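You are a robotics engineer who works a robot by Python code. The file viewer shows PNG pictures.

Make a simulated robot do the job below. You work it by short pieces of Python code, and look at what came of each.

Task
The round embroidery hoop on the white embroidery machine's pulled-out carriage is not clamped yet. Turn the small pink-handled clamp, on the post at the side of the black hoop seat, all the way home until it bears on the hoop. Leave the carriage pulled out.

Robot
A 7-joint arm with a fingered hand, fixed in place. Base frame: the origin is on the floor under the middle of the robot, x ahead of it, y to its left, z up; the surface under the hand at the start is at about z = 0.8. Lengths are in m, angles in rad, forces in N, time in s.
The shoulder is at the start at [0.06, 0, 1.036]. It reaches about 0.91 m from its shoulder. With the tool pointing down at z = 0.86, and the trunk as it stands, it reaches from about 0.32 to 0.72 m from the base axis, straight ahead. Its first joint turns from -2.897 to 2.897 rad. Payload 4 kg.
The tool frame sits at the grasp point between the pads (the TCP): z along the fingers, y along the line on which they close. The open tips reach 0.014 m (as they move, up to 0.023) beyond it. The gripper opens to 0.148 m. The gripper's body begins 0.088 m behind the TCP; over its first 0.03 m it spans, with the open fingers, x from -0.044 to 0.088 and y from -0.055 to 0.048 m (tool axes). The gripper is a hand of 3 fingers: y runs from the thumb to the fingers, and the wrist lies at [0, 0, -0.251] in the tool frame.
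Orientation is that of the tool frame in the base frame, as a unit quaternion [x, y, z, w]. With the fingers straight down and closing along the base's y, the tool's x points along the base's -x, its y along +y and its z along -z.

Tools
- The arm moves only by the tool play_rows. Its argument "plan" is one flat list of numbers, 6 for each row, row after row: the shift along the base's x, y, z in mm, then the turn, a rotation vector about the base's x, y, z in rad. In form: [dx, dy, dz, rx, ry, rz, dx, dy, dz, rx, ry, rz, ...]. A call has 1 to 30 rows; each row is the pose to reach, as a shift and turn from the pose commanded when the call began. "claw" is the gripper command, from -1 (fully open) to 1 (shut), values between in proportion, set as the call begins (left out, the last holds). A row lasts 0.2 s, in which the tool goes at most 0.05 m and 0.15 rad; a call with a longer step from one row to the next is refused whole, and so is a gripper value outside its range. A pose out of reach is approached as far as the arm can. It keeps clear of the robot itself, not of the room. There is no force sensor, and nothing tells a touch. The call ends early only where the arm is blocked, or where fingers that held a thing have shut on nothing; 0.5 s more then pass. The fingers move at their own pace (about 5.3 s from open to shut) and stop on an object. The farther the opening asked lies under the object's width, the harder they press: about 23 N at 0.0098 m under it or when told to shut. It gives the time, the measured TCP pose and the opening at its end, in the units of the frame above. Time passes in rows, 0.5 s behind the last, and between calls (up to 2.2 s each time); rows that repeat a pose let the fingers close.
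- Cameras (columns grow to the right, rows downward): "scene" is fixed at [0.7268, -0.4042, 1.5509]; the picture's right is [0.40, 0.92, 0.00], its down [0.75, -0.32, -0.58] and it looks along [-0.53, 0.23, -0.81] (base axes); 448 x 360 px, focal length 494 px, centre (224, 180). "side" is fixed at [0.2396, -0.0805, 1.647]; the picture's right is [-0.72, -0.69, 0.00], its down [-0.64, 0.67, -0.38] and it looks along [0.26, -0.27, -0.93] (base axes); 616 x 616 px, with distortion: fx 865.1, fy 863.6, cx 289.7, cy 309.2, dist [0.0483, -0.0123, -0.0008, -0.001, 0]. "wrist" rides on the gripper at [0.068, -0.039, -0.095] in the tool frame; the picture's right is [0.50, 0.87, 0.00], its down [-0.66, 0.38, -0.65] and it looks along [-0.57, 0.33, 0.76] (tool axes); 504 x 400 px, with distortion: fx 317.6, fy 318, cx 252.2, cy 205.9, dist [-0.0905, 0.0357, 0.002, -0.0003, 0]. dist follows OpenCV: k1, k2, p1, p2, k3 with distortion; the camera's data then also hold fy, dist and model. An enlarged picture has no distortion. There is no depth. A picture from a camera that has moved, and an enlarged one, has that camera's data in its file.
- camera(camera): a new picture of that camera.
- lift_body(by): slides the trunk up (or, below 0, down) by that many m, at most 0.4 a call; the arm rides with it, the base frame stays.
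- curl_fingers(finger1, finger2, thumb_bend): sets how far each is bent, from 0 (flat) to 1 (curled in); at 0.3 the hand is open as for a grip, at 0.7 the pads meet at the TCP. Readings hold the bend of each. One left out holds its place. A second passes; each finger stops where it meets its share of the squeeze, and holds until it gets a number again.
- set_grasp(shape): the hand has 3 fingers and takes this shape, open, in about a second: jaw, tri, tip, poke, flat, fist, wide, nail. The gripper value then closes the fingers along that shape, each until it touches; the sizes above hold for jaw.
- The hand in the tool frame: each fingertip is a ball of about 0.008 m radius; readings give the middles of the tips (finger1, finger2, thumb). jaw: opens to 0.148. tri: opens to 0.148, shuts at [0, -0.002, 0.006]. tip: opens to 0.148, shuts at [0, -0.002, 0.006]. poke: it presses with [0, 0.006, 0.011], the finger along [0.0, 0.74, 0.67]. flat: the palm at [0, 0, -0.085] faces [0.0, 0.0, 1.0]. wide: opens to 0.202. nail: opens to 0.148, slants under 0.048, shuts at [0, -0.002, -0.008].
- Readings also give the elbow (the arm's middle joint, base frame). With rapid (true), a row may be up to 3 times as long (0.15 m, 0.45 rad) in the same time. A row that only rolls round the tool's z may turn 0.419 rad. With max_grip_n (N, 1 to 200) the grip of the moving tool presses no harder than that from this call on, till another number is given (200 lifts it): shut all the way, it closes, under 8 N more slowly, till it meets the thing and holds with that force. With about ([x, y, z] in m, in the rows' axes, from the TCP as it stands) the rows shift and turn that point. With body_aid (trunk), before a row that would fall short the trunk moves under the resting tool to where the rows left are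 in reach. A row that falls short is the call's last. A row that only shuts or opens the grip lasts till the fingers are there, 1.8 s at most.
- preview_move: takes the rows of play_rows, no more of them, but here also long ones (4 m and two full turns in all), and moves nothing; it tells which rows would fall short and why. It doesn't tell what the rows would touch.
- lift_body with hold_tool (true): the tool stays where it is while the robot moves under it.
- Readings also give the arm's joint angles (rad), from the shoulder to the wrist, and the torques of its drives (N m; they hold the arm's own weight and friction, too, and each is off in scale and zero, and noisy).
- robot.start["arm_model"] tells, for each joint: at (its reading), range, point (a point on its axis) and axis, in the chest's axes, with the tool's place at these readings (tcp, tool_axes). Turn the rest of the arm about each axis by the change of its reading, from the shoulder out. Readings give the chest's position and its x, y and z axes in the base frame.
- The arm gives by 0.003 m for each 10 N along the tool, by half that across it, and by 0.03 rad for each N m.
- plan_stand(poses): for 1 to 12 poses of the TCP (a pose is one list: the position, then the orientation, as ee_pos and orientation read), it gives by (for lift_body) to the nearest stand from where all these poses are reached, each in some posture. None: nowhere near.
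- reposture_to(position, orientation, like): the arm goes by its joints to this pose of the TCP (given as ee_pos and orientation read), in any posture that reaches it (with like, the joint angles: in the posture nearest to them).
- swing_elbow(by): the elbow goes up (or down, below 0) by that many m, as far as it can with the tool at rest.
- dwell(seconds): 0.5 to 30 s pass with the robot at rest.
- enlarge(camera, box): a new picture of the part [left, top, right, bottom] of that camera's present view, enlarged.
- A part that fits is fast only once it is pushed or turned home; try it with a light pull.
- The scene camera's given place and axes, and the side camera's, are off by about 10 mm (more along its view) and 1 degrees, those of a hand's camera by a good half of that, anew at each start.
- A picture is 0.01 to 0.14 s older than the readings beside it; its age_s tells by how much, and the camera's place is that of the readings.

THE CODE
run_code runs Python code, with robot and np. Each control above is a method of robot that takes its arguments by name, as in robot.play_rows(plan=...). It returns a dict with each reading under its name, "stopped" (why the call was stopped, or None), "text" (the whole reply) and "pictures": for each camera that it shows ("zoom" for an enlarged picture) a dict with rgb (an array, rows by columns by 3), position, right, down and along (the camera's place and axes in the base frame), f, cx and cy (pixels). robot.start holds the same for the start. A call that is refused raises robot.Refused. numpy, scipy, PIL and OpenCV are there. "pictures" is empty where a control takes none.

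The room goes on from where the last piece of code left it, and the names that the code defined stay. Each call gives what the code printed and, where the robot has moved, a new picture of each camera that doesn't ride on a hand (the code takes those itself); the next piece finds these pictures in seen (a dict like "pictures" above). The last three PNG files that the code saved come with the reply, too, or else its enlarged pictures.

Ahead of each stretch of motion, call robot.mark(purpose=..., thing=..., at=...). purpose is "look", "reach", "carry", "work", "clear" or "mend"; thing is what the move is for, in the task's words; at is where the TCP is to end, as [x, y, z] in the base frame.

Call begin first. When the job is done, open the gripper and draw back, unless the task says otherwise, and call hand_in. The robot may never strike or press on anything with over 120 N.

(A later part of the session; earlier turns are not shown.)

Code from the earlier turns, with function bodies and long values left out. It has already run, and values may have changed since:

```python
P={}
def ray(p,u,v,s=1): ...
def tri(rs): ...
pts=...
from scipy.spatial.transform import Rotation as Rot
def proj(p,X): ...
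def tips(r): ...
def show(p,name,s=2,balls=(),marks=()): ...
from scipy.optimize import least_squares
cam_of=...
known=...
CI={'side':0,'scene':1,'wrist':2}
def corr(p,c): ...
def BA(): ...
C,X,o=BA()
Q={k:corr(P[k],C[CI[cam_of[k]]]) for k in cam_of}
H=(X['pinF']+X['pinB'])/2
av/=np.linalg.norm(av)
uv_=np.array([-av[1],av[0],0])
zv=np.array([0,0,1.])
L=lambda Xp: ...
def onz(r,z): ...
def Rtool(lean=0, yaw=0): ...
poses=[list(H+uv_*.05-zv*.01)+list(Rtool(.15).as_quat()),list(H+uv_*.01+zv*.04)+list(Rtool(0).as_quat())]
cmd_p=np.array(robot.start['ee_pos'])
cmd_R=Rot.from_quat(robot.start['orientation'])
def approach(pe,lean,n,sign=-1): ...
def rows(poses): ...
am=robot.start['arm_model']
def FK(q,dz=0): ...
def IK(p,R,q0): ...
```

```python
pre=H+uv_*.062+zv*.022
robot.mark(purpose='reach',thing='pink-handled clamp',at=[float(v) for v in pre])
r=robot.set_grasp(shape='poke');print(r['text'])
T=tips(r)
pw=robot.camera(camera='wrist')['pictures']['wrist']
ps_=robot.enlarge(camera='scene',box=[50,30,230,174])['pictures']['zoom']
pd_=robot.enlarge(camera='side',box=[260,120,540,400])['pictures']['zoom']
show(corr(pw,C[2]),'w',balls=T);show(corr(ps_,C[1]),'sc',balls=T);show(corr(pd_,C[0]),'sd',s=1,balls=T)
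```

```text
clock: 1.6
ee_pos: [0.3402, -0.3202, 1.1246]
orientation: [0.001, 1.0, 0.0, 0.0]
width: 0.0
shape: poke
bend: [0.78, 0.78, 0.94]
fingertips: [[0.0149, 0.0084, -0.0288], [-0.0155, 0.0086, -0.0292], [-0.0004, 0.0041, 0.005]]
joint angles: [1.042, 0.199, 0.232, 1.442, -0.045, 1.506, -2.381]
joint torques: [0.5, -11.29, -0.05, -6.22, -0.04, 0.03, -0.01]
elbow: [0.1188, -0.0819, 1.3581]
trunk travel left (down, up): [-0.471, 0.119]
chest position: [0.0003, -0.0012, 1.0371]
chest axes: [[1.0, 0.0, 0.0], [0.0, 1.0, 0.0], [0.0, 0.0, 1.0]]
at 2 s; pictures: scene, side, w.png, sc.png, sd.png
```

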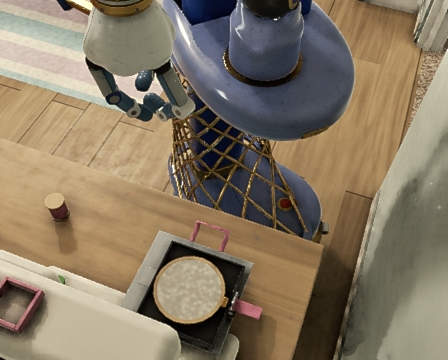

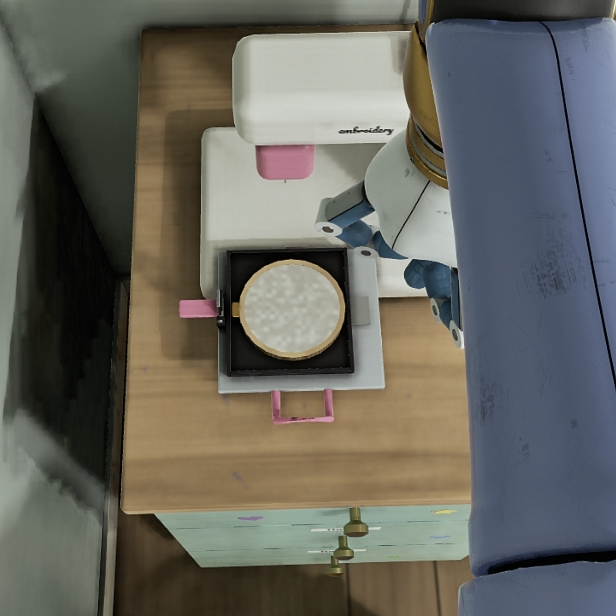

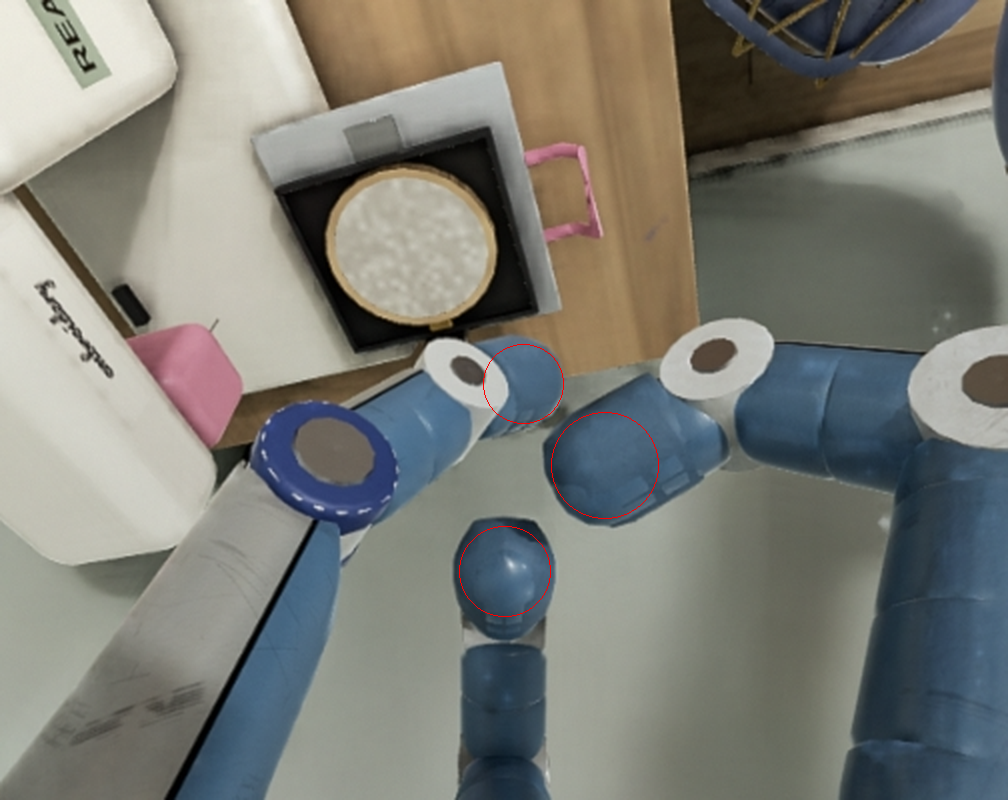

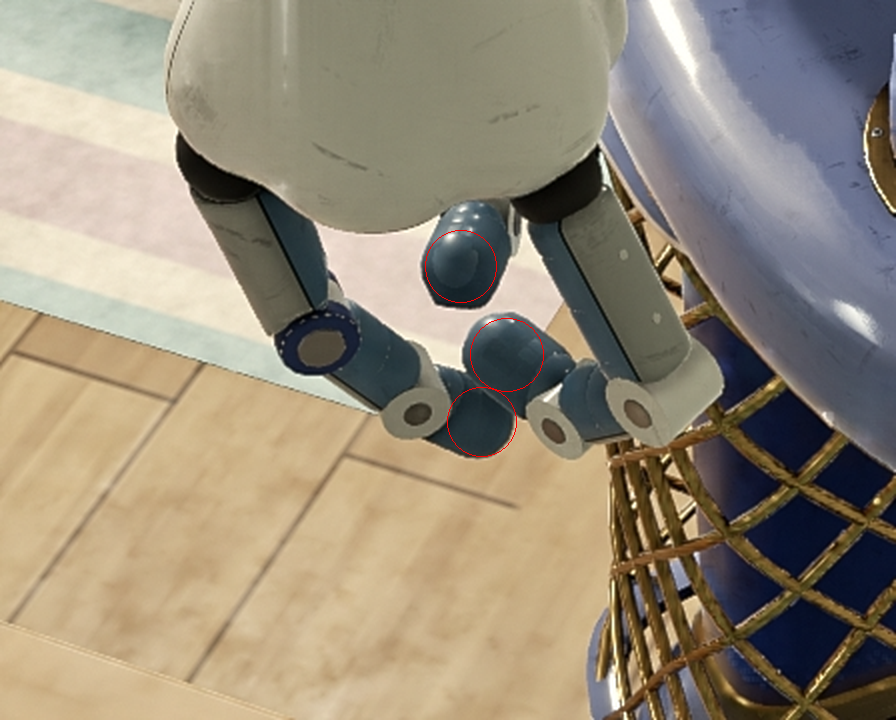

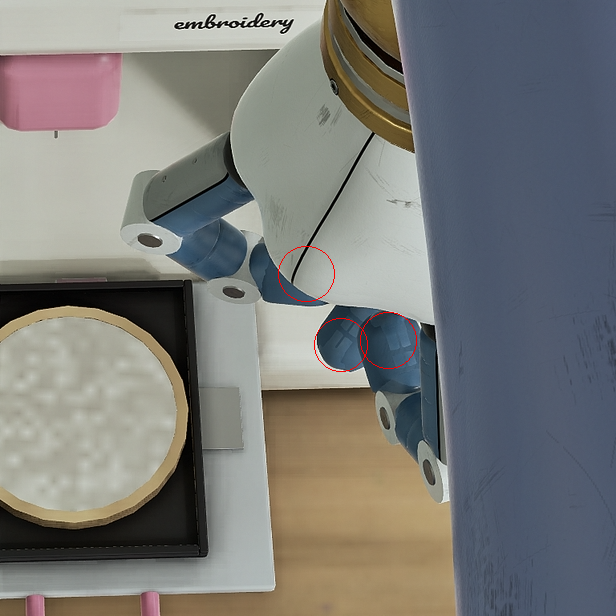

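```python
LEAN=0.25
R1=Rtool(LEAN)
ang=(Rtool(0)*cmd_R.inv()).as_rotvec()[2]-2*np.pi
n=29
ctrl=H+uv_*.045-av*.03+zv*.17
wts=np.r_[0.6,np.ones(n-2),0.5];tr=np.cumsum(wts)/wts.sum()
ps=[]
for i in range(1,n+1):
    t=i/n;s=0.5*t+0.5*(3*t*t-2*t**3)
    p=(1-s)**2*cmd_p+2*s*(1-s)*ctrl+s*s*pre
    ps.append((p,Rot.from_rotvec(-av*LEAN*s)*Rot.from_rotvec(zv*ang*tr[i-1])*cmd_R))
pl=rows(ps)
print(np.linalg.norm(np.diff(np.array(pl).reshape(-1,6)[:,3:],axis=0),axis=1).max(),(ps[-1][1]*R1.inv()).magnitude())
pv=robot.preview_move(plan=pl)['text'];print(pv)
if 'every row is in reach' in pv:
    r=robot.play_rows(plan=pl);print(r['text'])
    cmd_p,cmd_R=ps[-1]
    T=tips(r);print('tcp',L(np.array(r['ee_pos'])),'thumb',L(T[2]),(Rot.from_quat(r['orientation'])*cmd_R.inv()).as_rotvec())
    pw=robot.camera(camera='wrist')['pictures']['wrist']
    show(corr(pw,C[2]),'w',balls=T,marks=list(X.values()))
```

```text
0.14410090282677818 0.0
every row is in reach
fingertips at the last pose, as now bent (base frame): [[0.559, -0.239, 0.923], [0.538, -0.218, 0.923], [0.546, -0.231, 0.889]]
clock: 7.9
ee_pos: [0.5483, -0.2286, 0.8923]
orientation: [0.917, -0.379, -0.049, 0.114]
width: 0.0
shape: poke
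bend: [0.78, 0.78, 0.89]
fingertips: [[0.0166, 0.0101, -0.0324], [-0.017, 0.0088, -0.0322], [0.0002, -0.0005, 0.006]]
joint angles: [0.131, 0.796, -0.346, 1.279, 0.019, 1.197, 1.957]
joint torques: [0.53, -18.48, -1.79, -5.81, -0.12, 0.15, -0.02]
elbow: [0.3205, -0.0467, 1.2479]
joints allow a turn about the tool's z of: [1.571, -5.585]
trunk travel left (down, up): [-0.471, 0.119]
chest position: [0.0003, -0.0013, 1.037]
chest axes: [[1.0, 0.0, 0.0], [0.0, 1.0, 0.0001], [0.0, -0.0001, 1.0]]
tcp [61.4455  0.4263 21.4029] thumb [60.453   0.6075 15.4638] [0.0033 0.0016 0.0018]
at 8 s; pictures: scene, side, w.png
```

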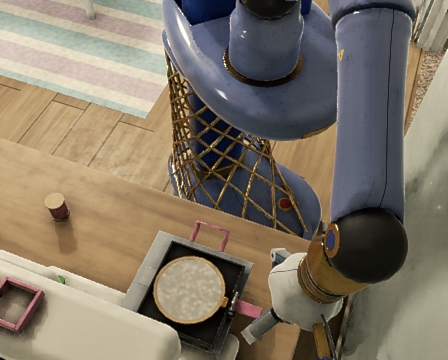

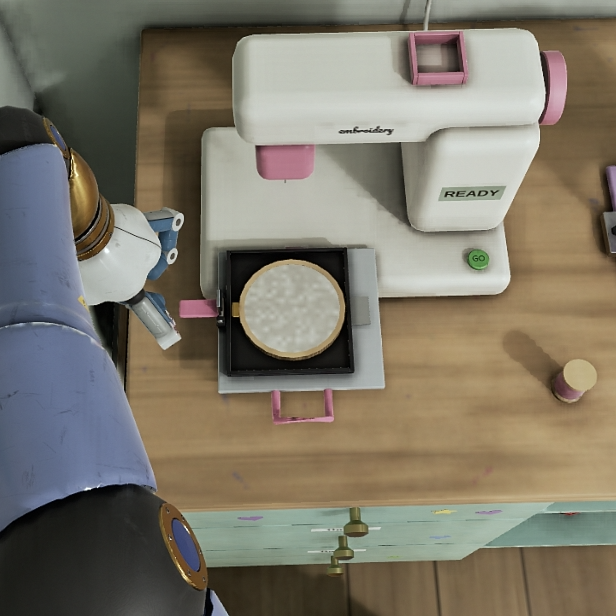

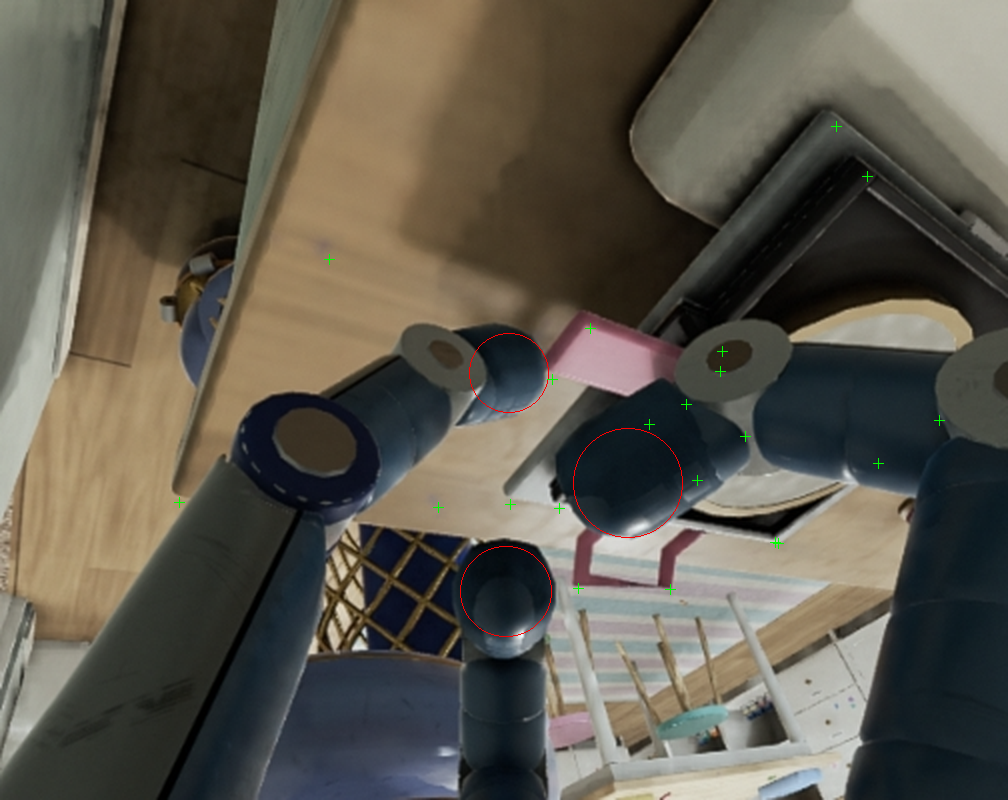

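```python
P['w1']=pw;cam_of['w1']='wrist';T1=T.copy()
P['w1z']=robot.enlarge(camera='wrist',box=[230,110,380,229])['pictures']['zoom'];cam_of['w1z']='wrist'
P['w1y']=robot.enlarge(camera='wrist',box=[150,40,490,310])['pictures']['zoom'];cam_of['w1y']='wrist'
P['s1']=robot.enlarge(camera='side',box=[100,195,260,355])['pictures']['zoom'];cam_of['s1']='side'
show(corr(P['w1z'],C[2]),'w1z',balls=T)
show(corr(P['w1y'],C[2]),'w1y',balls=T)
show(corr(P['s1'],C[0]),'s1',balls=T)
```

```text
at 8 s; pictures: w1z.png, w1y.png, s1.png
```

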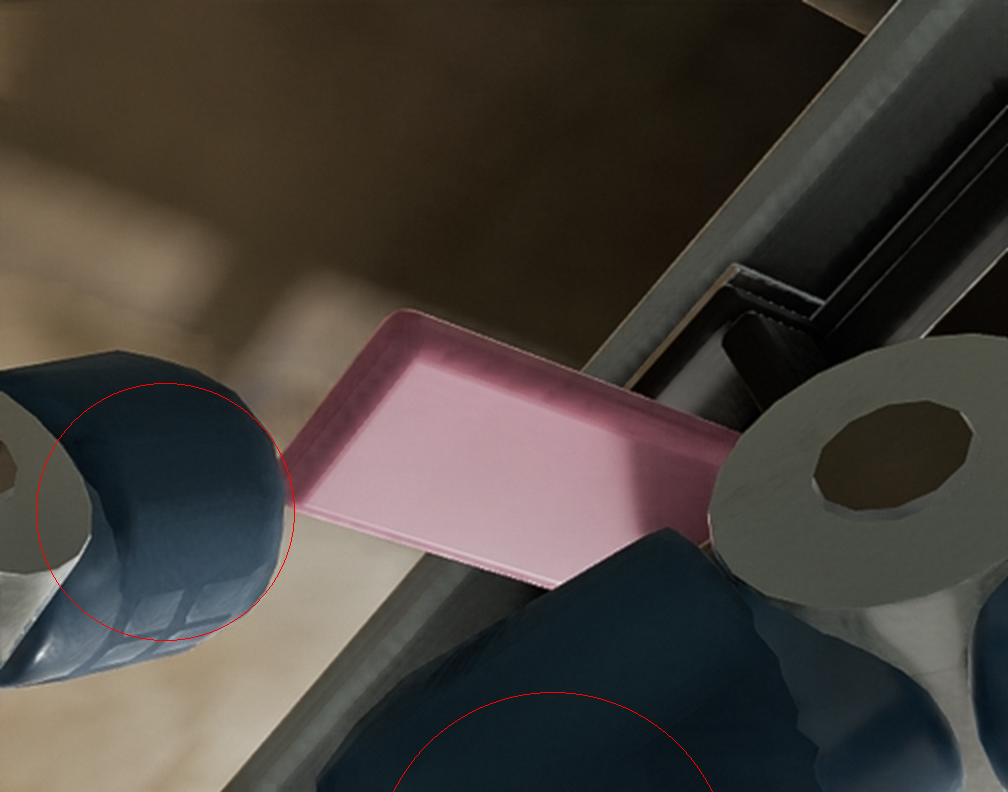

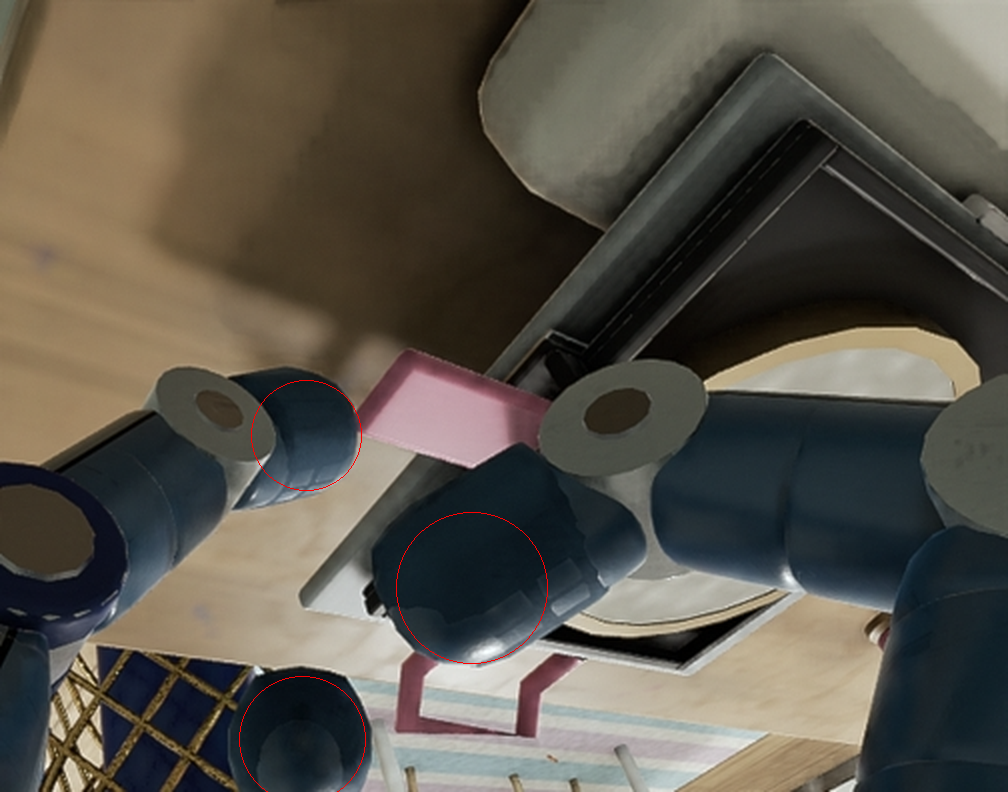

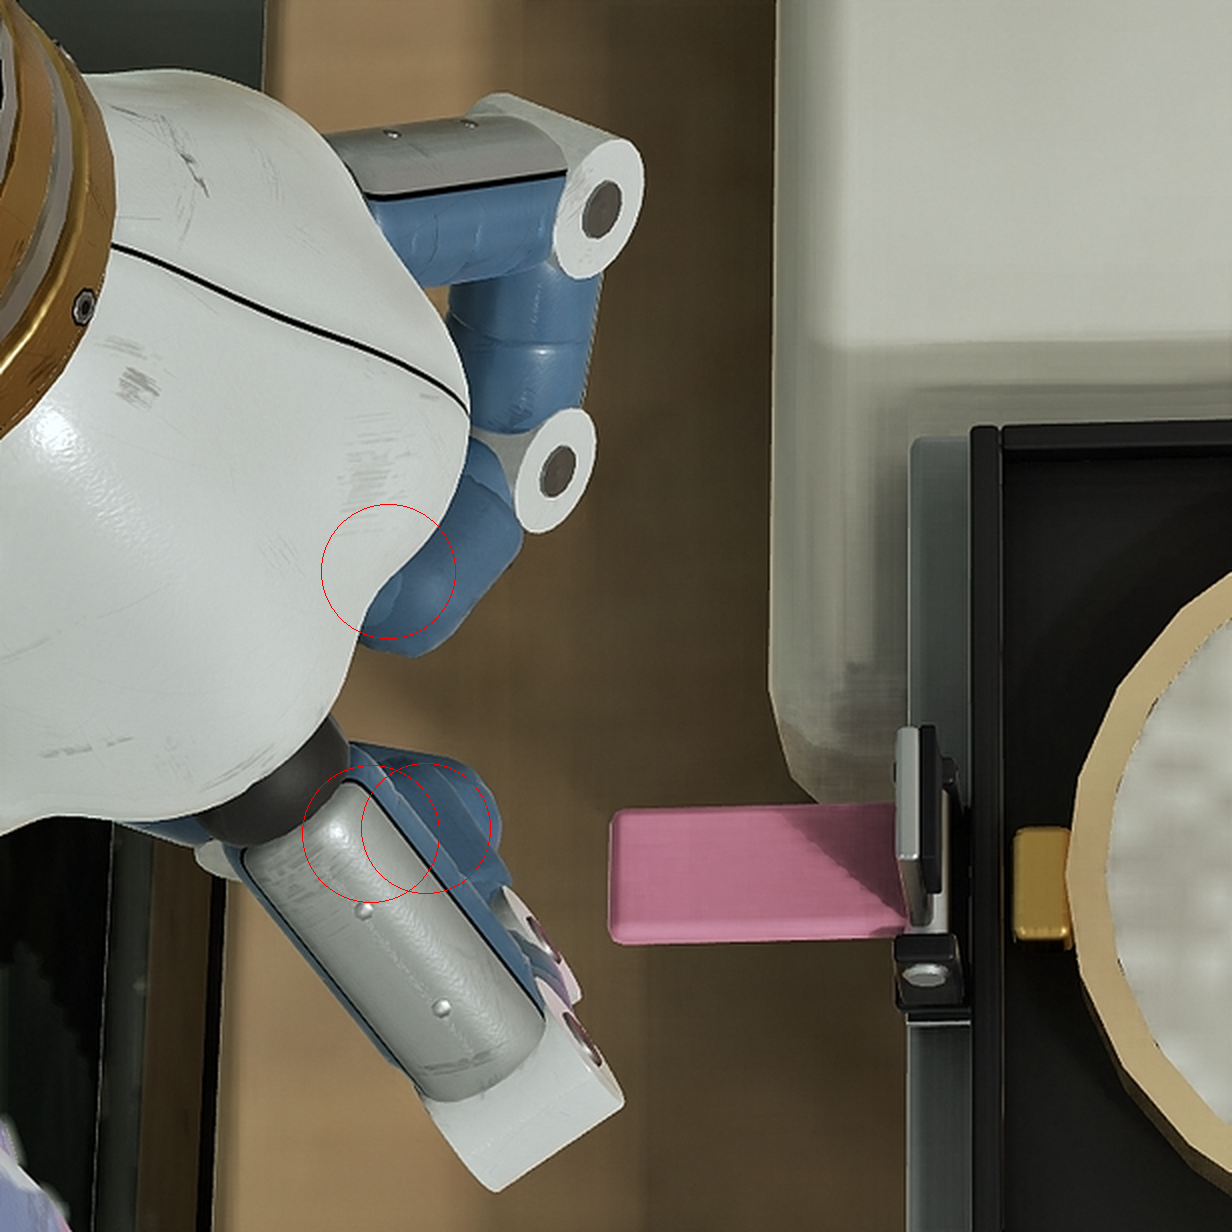

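```python
pts['tipB']['w1z']=(411,345);pts['tipF']['w1z']=(292,506)
pts['carBL']['w1y']=(770,54);pts['seatBL']['w1y']=(818,133);pts['carFL']['w1y']=(300,606);pts['stain2']['w1y']=(43,256);pts['stain']['w1y']=(204,614);pts['seatFR']['w1y']=(686,674)
pts['tabcorner']['w1']=(176,491)
known+=[('w1z',(160,508),T1[2]),('w1y',(472,586),T1[0]),('w1y',(301,738),T1[1]),('s1',(434,826),T1[2])]
C,X,o=BA()
print(C,o.cost,np.abs(o.fun).max())
for n in X: print(n,L(X[n]).round(1))
Q={k:corr(P[k],C[CI[cam_of[k]]]) for k in cam_of}
def ona(r,a):
    o,d=r; return o+d*((a/1000-(o-H)@av)/(d@av))
aB=L(X['tipB'])[1]+0.7
for uv in ((403,307),(413,350),(738,430),(725,465)): print(uv,L(ona(ray(Q['w1z'],*uv,2),aB)).round(1))
print('thumb joints',L(ona(ray(Q['w1y'],218,408,2),10)),L(ona(ray(Q['w1y'],35,530,2),11)))
```

```text
[[ 0.0047 -0.0034  0.0009 -0.0039  0.0022  0.0055]
 [ 0.0042  0.0048  0.0007 -0.0109  0.0217  0.001 ]
 [ 0.0001  0.0006  0.0011  0.0032 -0.0022 -0.0066]] 13.632525346711915 1.4485730488601134
tipF [40.1 -7.7 -0.8]
tipB [40.6  8.9 -0.7]
footF [ 1.5 -8.  22.2]
footB [ 1.6  9.4 22. ]
pinF [  1.1 -14.   -2.5]
pinB [ 1.  15.7 -2.1]
tabF [-10.1  -7.   -7.2]
tabB [-10.1   7.4  -6.8]
carFR [-155.1  -79.2  -22.3]
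carFL [  4.5 -79.  -20.5]
carBR [-154.7   68.9  -19.2]
carBL [  4.6  70.7 -22.2]
seatFR [-125.5  -64.8   -8.5]
seatFL [ -4.4 -64.6  -9.6]
seatBL [ -3.9  66.6 -11.3]
seatBR [-125.7   64.7   -6.7]
tabcorner [ 101.3 -178.6  -75. ]
stain [ -10.6 -150.6  -70.8]
stain2 [ 84.4 -37.2 -70.6]
patchF [-145.3  -14.3  -19.5]
patchB [-145.    15.3  -18.3]
hL [ -48.3 -113.6   -9.5]
hR [-102.8 -111.4  -11.5]
needle [-65.3 130.1  11.6]
(403, 307) [41.   9.6 -3.2]
(413, 350) [42.   9.6  2. ]
(738, 430) [ 7.   9.6 -3.7]
(725, 465) [11.7  9.6  2.1]
thumb joints [81.4691 10.     27.8558] [103.7898  11.      53.275 ]
at 8 s; pictures: none, as the robot has not moved
```

```python
H=(X['pinF']+X['pinB'])/2+zv*0.0003
tipT=np.array([0,-0.0005,0.006])
def at(u,z,R=R1): return (H+uv_*u/1000+zv*z/1000-R.apply(tipT),R)
def go(ps):
    global cmd_p,cmd_R
    r=robot.play_rows(plan=rows(ps));print(r['text'])
    cmd_p,cmd_R=ps[-1]
    print('thumb',L(tips(r)[2]).round(1),'tcp err',(L(np.array(r['ee_pos']))-L(cmd_p)).round(1),'stopped',r['stopped'])
    return r
ps=[at(*q) for q in ((58.5,10),(57,1),(53.5,-8),(48,-14),(42,-17),(37.5,-17))]
robot.mark(purpose='reach',thing='pink-handled clamp',at=[float(v) for v in ps[-1][0]])
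r=go(ps);T=tips(r)
def look(tag):
    P['w'+tag]=robot.enlarge(camera='wrist',box=[170,80,410,270])['pictures']['zoom']
    P['s'+tag]=robot.enlarge(camera='side',box=[160,260,270,370])['pictures']['zoom']
    P['c'+tag]=robot.enlarge(camera='scene',box=[200,272,280,336])['pictures']['zoom']
    show(corr(P['w'+tag],C[2]),'w',balls=T[2:]);show(corr(P['s'+tag],C[0]),'sd',balls=T[2:]);show(corr(P['c'+tag],C[1]),'sc',balls=T[2:])
look('2')
```

```text
clock: 9.6
ee_pos: [0.5338, -0.2452, 0.8584]
orientation: [0.917, -0.378, -0.049, 0.114]
width: 0.0
shape: poke
bend: [0.78, 0.78, 0.89]
fingertips: [[0.0166, 0.0101, -0.0324], [-0.017, 0.0088, -0.0322], [0.0002, -0.0005, 0.006]]
joint angles: [0.157, 0.819, -0.347, 1.356, 0.026, 1.093, 1.93]
joint torques: [0.07, -18.97, -1.99, -5.15, -0.2, 0.03, -0.05]
elbow: [0.3226, -0.0552, 1.2391]
joints allow a turn about the tool's z of: [1.571, -5.585]
trunk travel left (down, up): [-0.471, 0.119]
chest position: [0.0004, -0.0012, 1.037]
chest axes: [[1.0, 0.0, -0.0001], [0.0, 1.0, 0.0], [0.0001, 0.0, 1.0]]
thumb [ 37.4   1.3 -16.4] tcp err [-0.1  1.1  0.6] stopped None
at 10 s; pictures: scene, side, w.png, sd.png, sc.png
```

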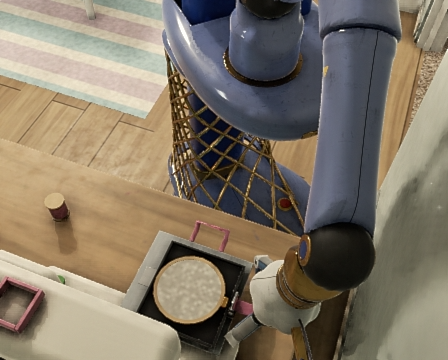

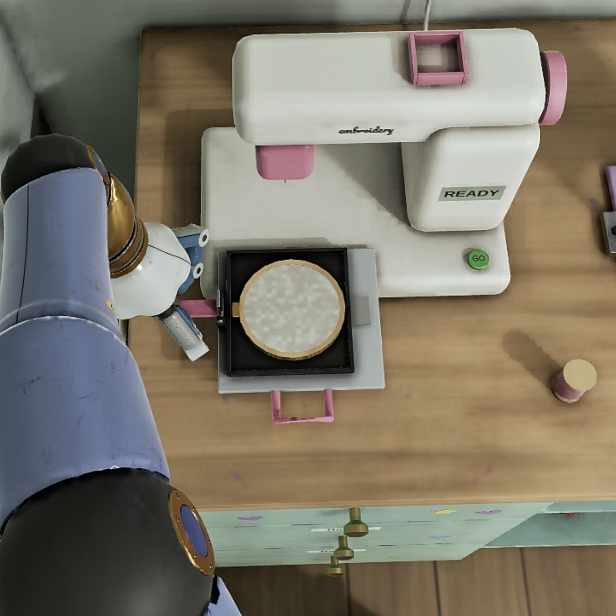

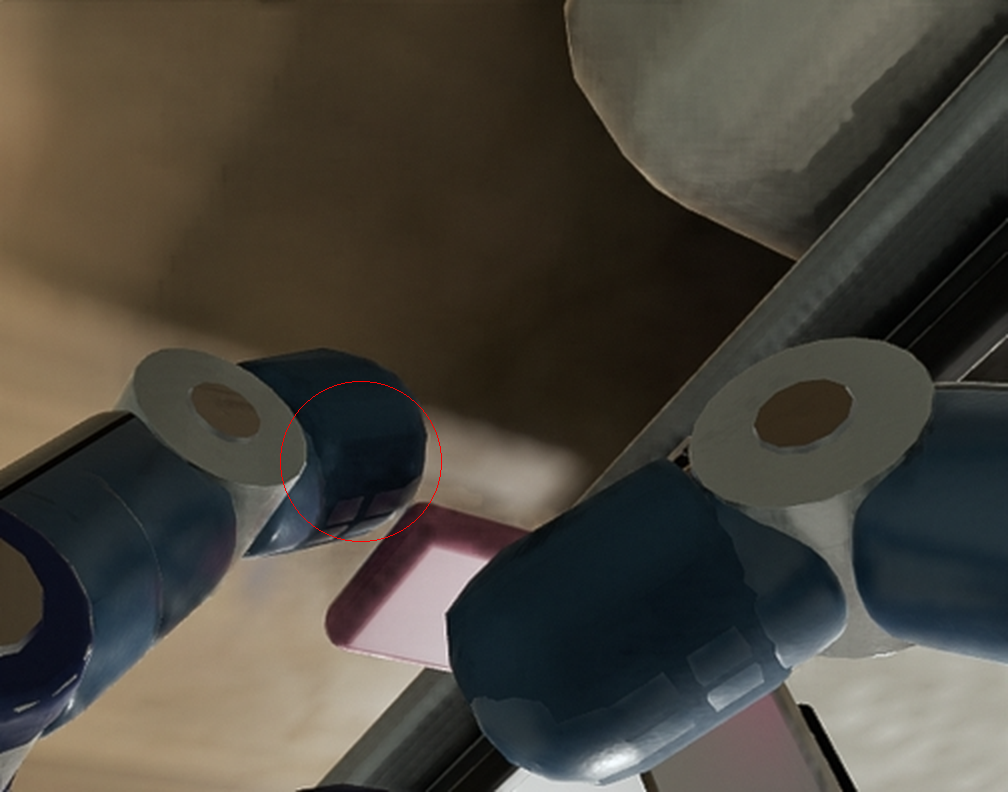

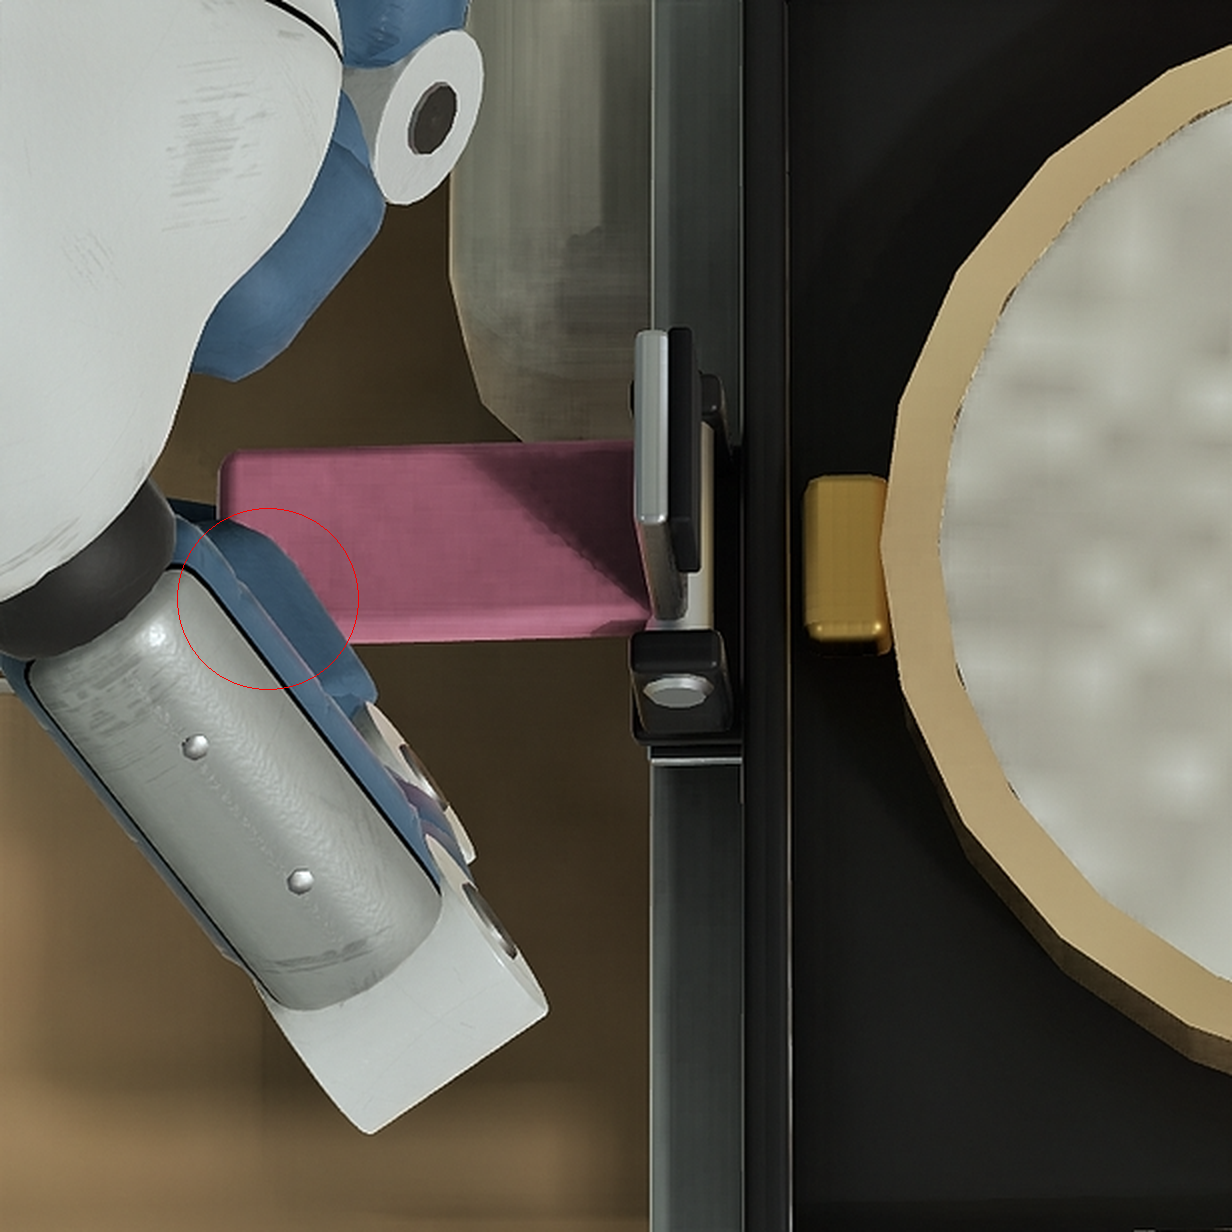

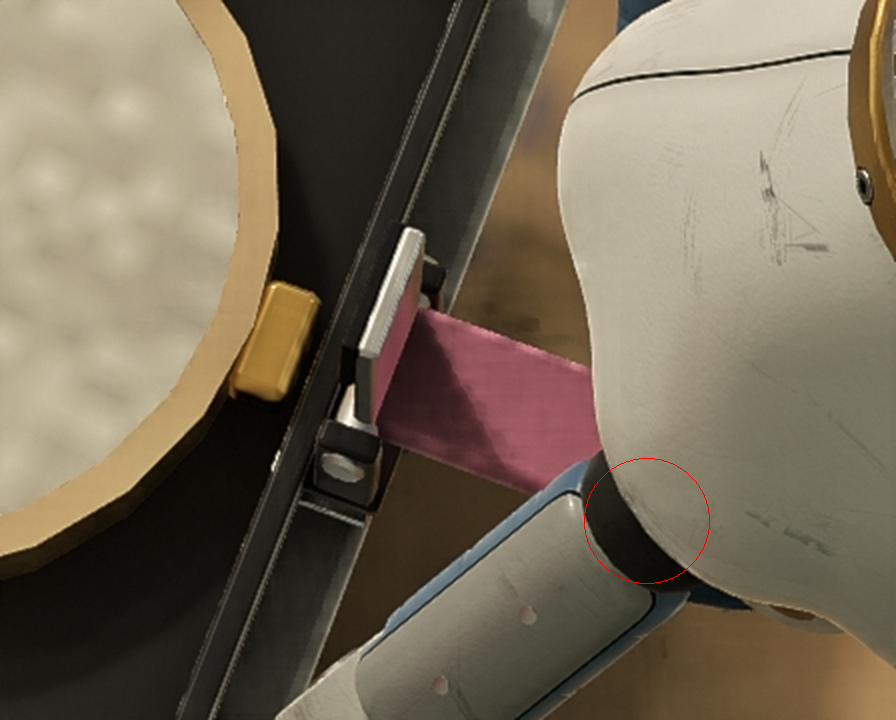

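```python
phi=np.radians([-21,-14,-6,3,12,21,30,39,47,54,60,65,68.5])
rad=np.array([37,34.5,33.5]+[33]*10)
ps=[at(rr*np.cos(f),rr*np.sin(f)) for rr,f in zip(rad,phi)]
robot.mark(purpose='work',thing='pink-handled clamp',at=[float(v) for v in ps[-1][0]])
r=go(ps);T=tips(r)
look('3')
```

```text
clock: 12.5
ee_pos: [0.5165, -0.2614, 0.9048]
orientation: [0.917, -0.379, -0.049, 0.113]
width: 0.0
shape: poke
bend: [0.78, 0.78, 0.91]
fingertips: [[0.0166, 0.0101, -0.0324], [-0.017, 0.0088, -0.0322], [0.0002, -0.0005, 0.006]]
joint angles: [0.182, 0.726, -0.372, 1.37, 0.009, 1.161, 1.874]
joint torques: [0.19, -17.36, -2.21, -5.78, -0.17, 0.1, 0.0]
elbow: [0.3023, -0.0581, 1.2654]
joints allow a turn about the tool's z of: [1.745, -5.411]
trunk travel left (down, up): [-0.471, 0.119]
chest position: [0.0004, -0.0012, 1.037]
chest axes: [[1.0, 0.0, -0.0001], [0.0, 1.0, 0.0], [0.0001, 0.0, 1.0]]
thumb [13.7  0.5 30. ] tcp err [ 1.6  0.3 -0.7] stopped None
at 13 s; pictures: scene, side, w.png, sd.png, sc.png
```

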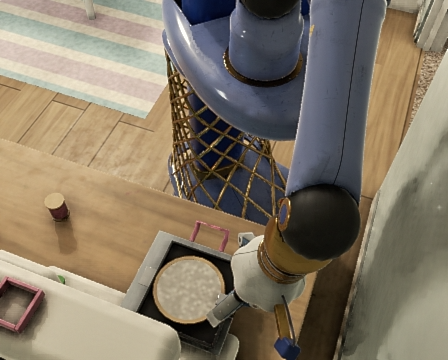

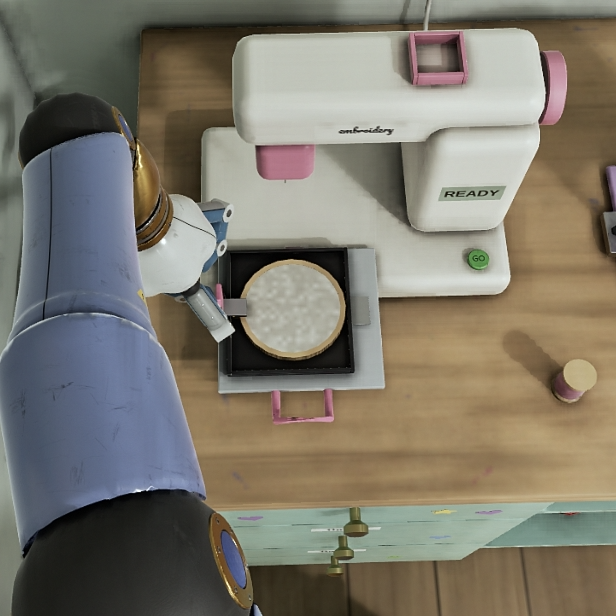

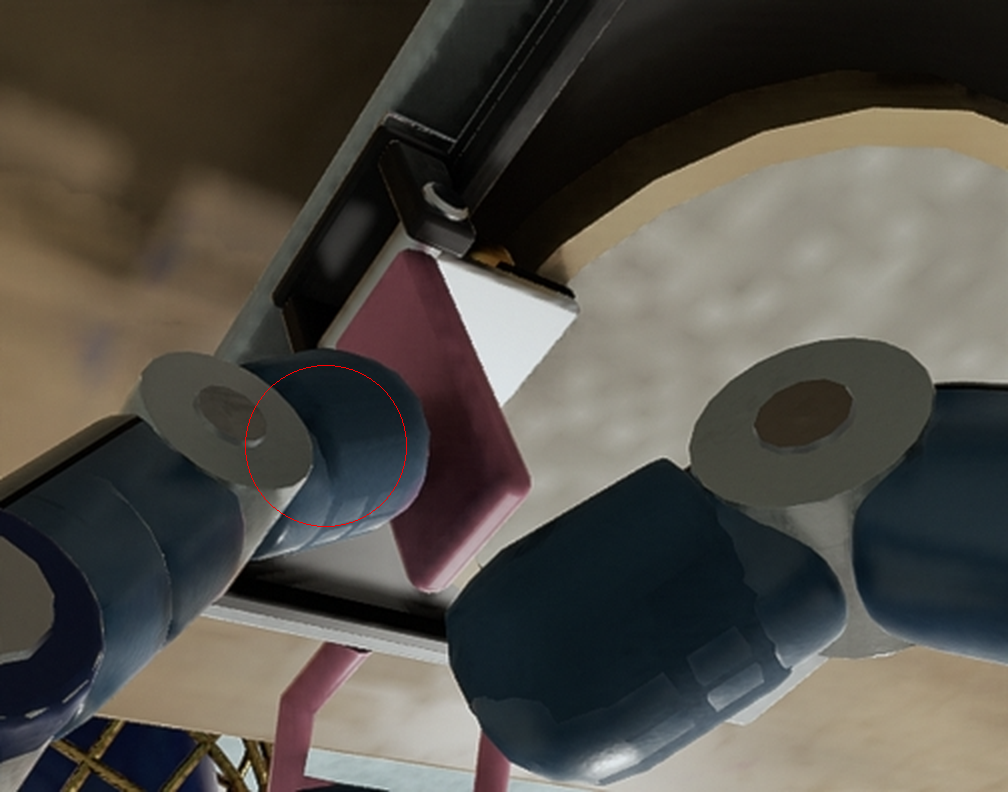

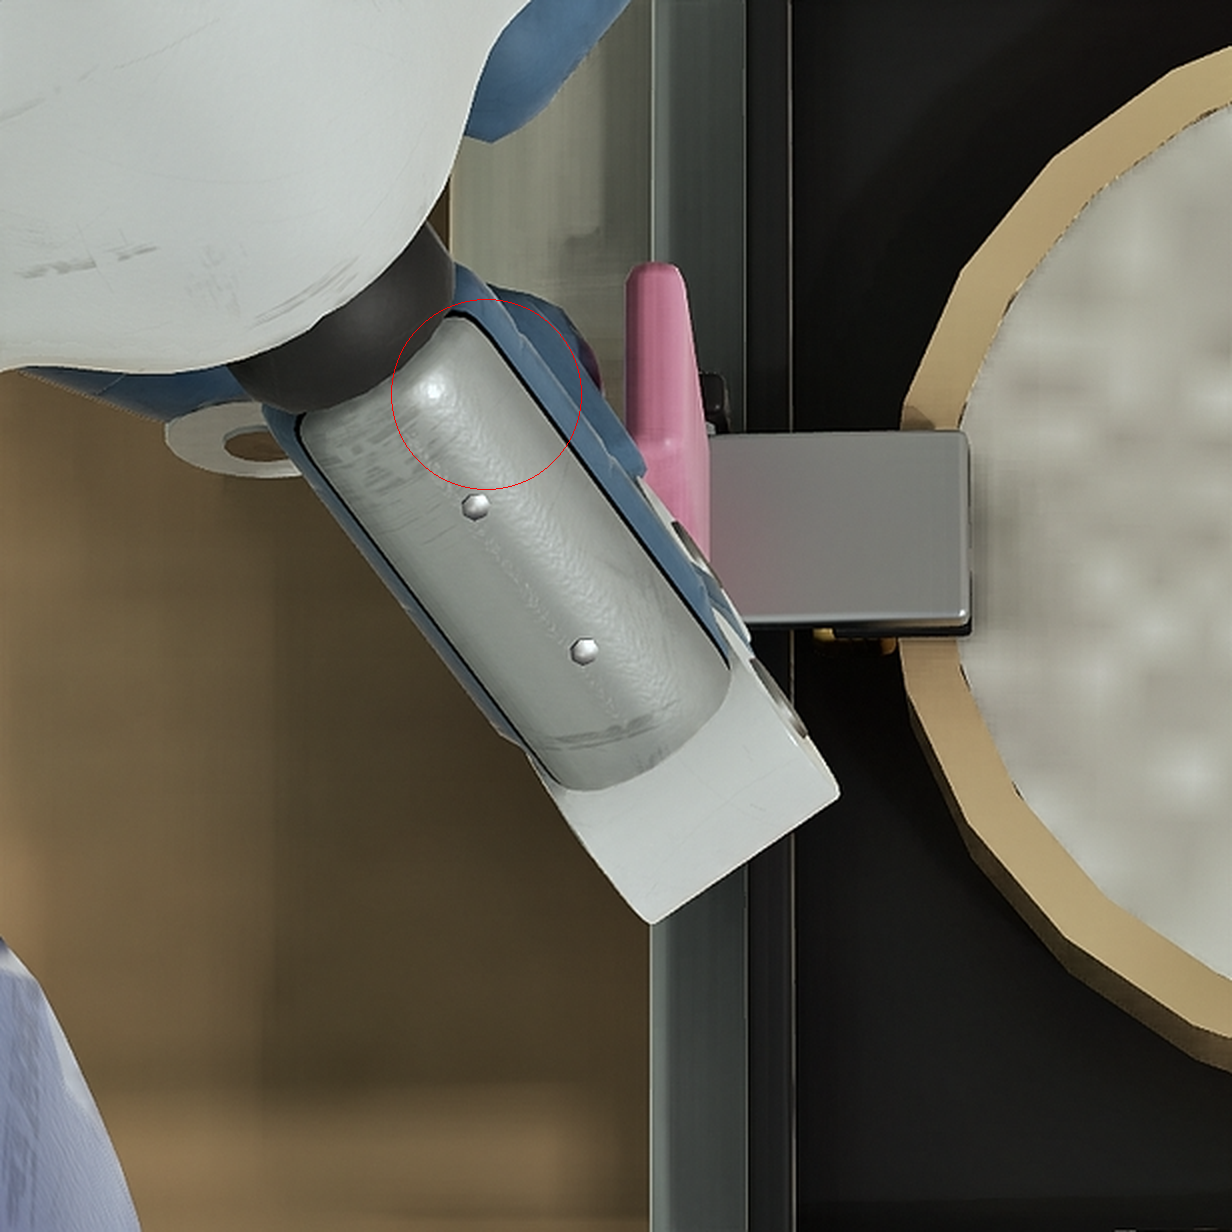

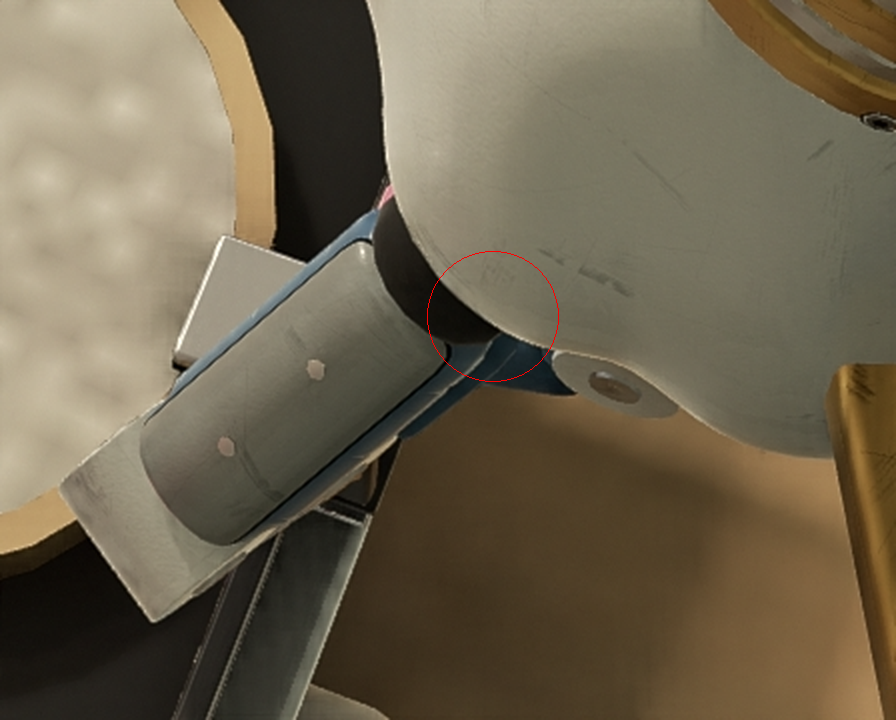

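```python
q3=corr(P['s3'],C[0]);qw=corr(P['w3'],C[2]);q2=corr(P['s2'],C[0])
for nm,q,uv,a_ in (('topF',q3,(655,440),-8.3),('topB',q3,(654,268),8.3),('footF',q3,(965,612),-8.7),('footB',q3,(963,433),8.7),('pinF',q2,(678,692),-14.8),('foot0F',q2,(651,516),-8.7),
    ('w topB',qw,(522,487),8.3),('w topF',qw,(426,586),-8.3),('w pinB',qw,(447,199),14.8),('w footB',qw,(577,308),8.7)):
    print(nm,L(ona(ray(q,*uv,2),a_)).round(1))
P['w3z']=robot.enlarge(camera='wrist',box=[250,100,330,163])['pictures']['zoom']
p=dict(P['w3z']);p['rgb']=(255*(p['rgb']/255.)**0.55).astype(np.uint8);show(p,'w')
```

```text
topF [-1.2 -8.3 40.1]
topB [-0.9  8.3 37.7]
footF [-25.   -8.7   0.9]
footB [-25.    8.7  -0.5]
pinF [ -0.1 -14.8  -0.6]
foot0F [ 0.3 -8.7 24.6]
w topB [-2.7  8.3 37.8]
w topF [-2.4 -8.3 37. ]
w pinB [-2.1 14.8 -2.9]
w footB [-26.8   8.7  -1.9]
at 13 s; pictures: w.png
```

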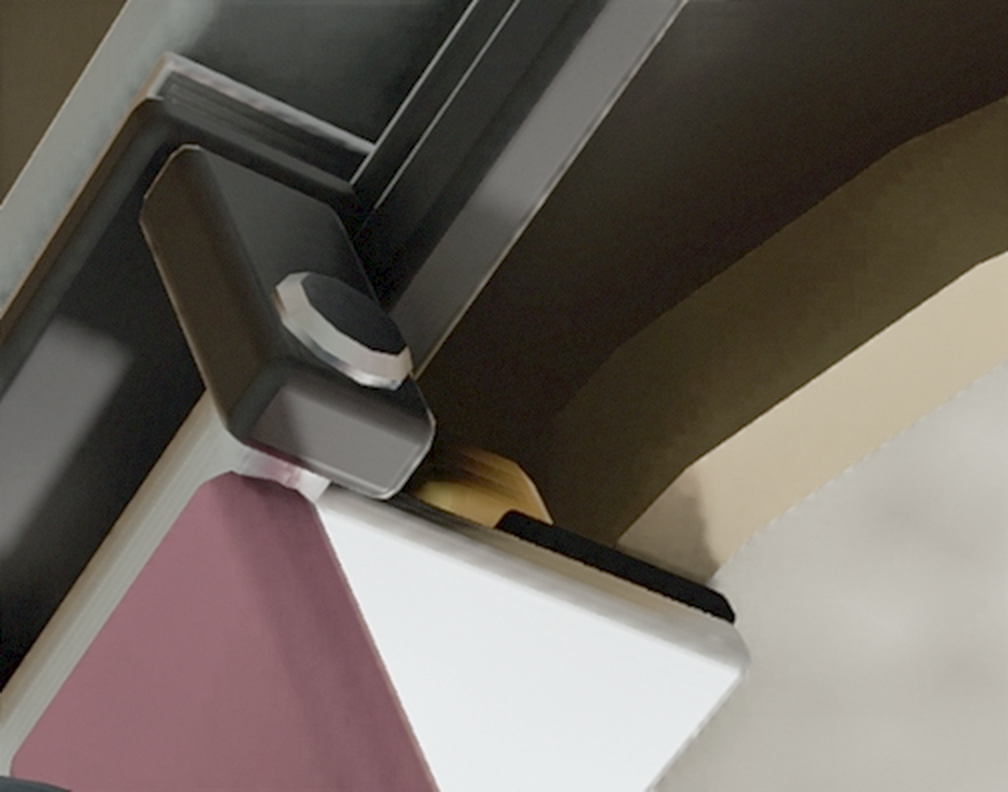

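```python
ps=[at(10.3,30.9),at(8.9,31.0)]
robot.mark(purpose='work',thing='pink-handled clamp',at=[float(v) for v in ps[-1][0]])
r=go(ps);T=tips(r)
look('4')
def pinkspan(p,row):
    im=p['rgb'][row-3:row+4].astype(float).mean(0);m=np.where((im[:,0]-im[:,1]>25)&(im[:,2]>im[:,1]))[0];m=m[(m>305)&(m<380)];return m.min(),m.max()
print([pinkspan(P[k],145) for k in('s3','s4')])
```

```text
clock: 13.2
ee_pos: [0.513, -0.2641, 0.9064]
orientation: [0.917, -0.379, -0.049, 0.113]
width: 0.0
shape: poke
bend: [0.78, 0.78, 0.9]
fingertips: [[0.0166, 0.0101, -0.0324], [-0.017, 0.0088, -0.0322], [0.0002, -0.0005, 0.006]]
joint angles: [0.183, 0.719, -0.372, 1.379, 0.009, 1.157, 1.871]
joint torques: [0.35, -17.73, -2.65, -5.07, -0.38, 0.18, -0.03]
elbow: [0.3012, -0.0563, 1.2644]
joints allow a turn about the tool's z of: [1.745, -5.411]
trunk travel left (down, up): [-0.471, 0.119]
chest position: [0.0004, -0.0012, 1.037]
chest axes: [[1.0, 0.0, -0.0001], [0.0, 1.0, 0.0], [0.0001, 0.0, 1.0]]
thumb [ 9.3 -0.1 31.6] tcp err [ 0.4 -0.2  0.6] stopped None
[(np.int64(314), np.int64(342)), (np.int64(314), np.int64(342))]
at 13 s; pictures: scene, side, w.png, sd.png, sc.png
```

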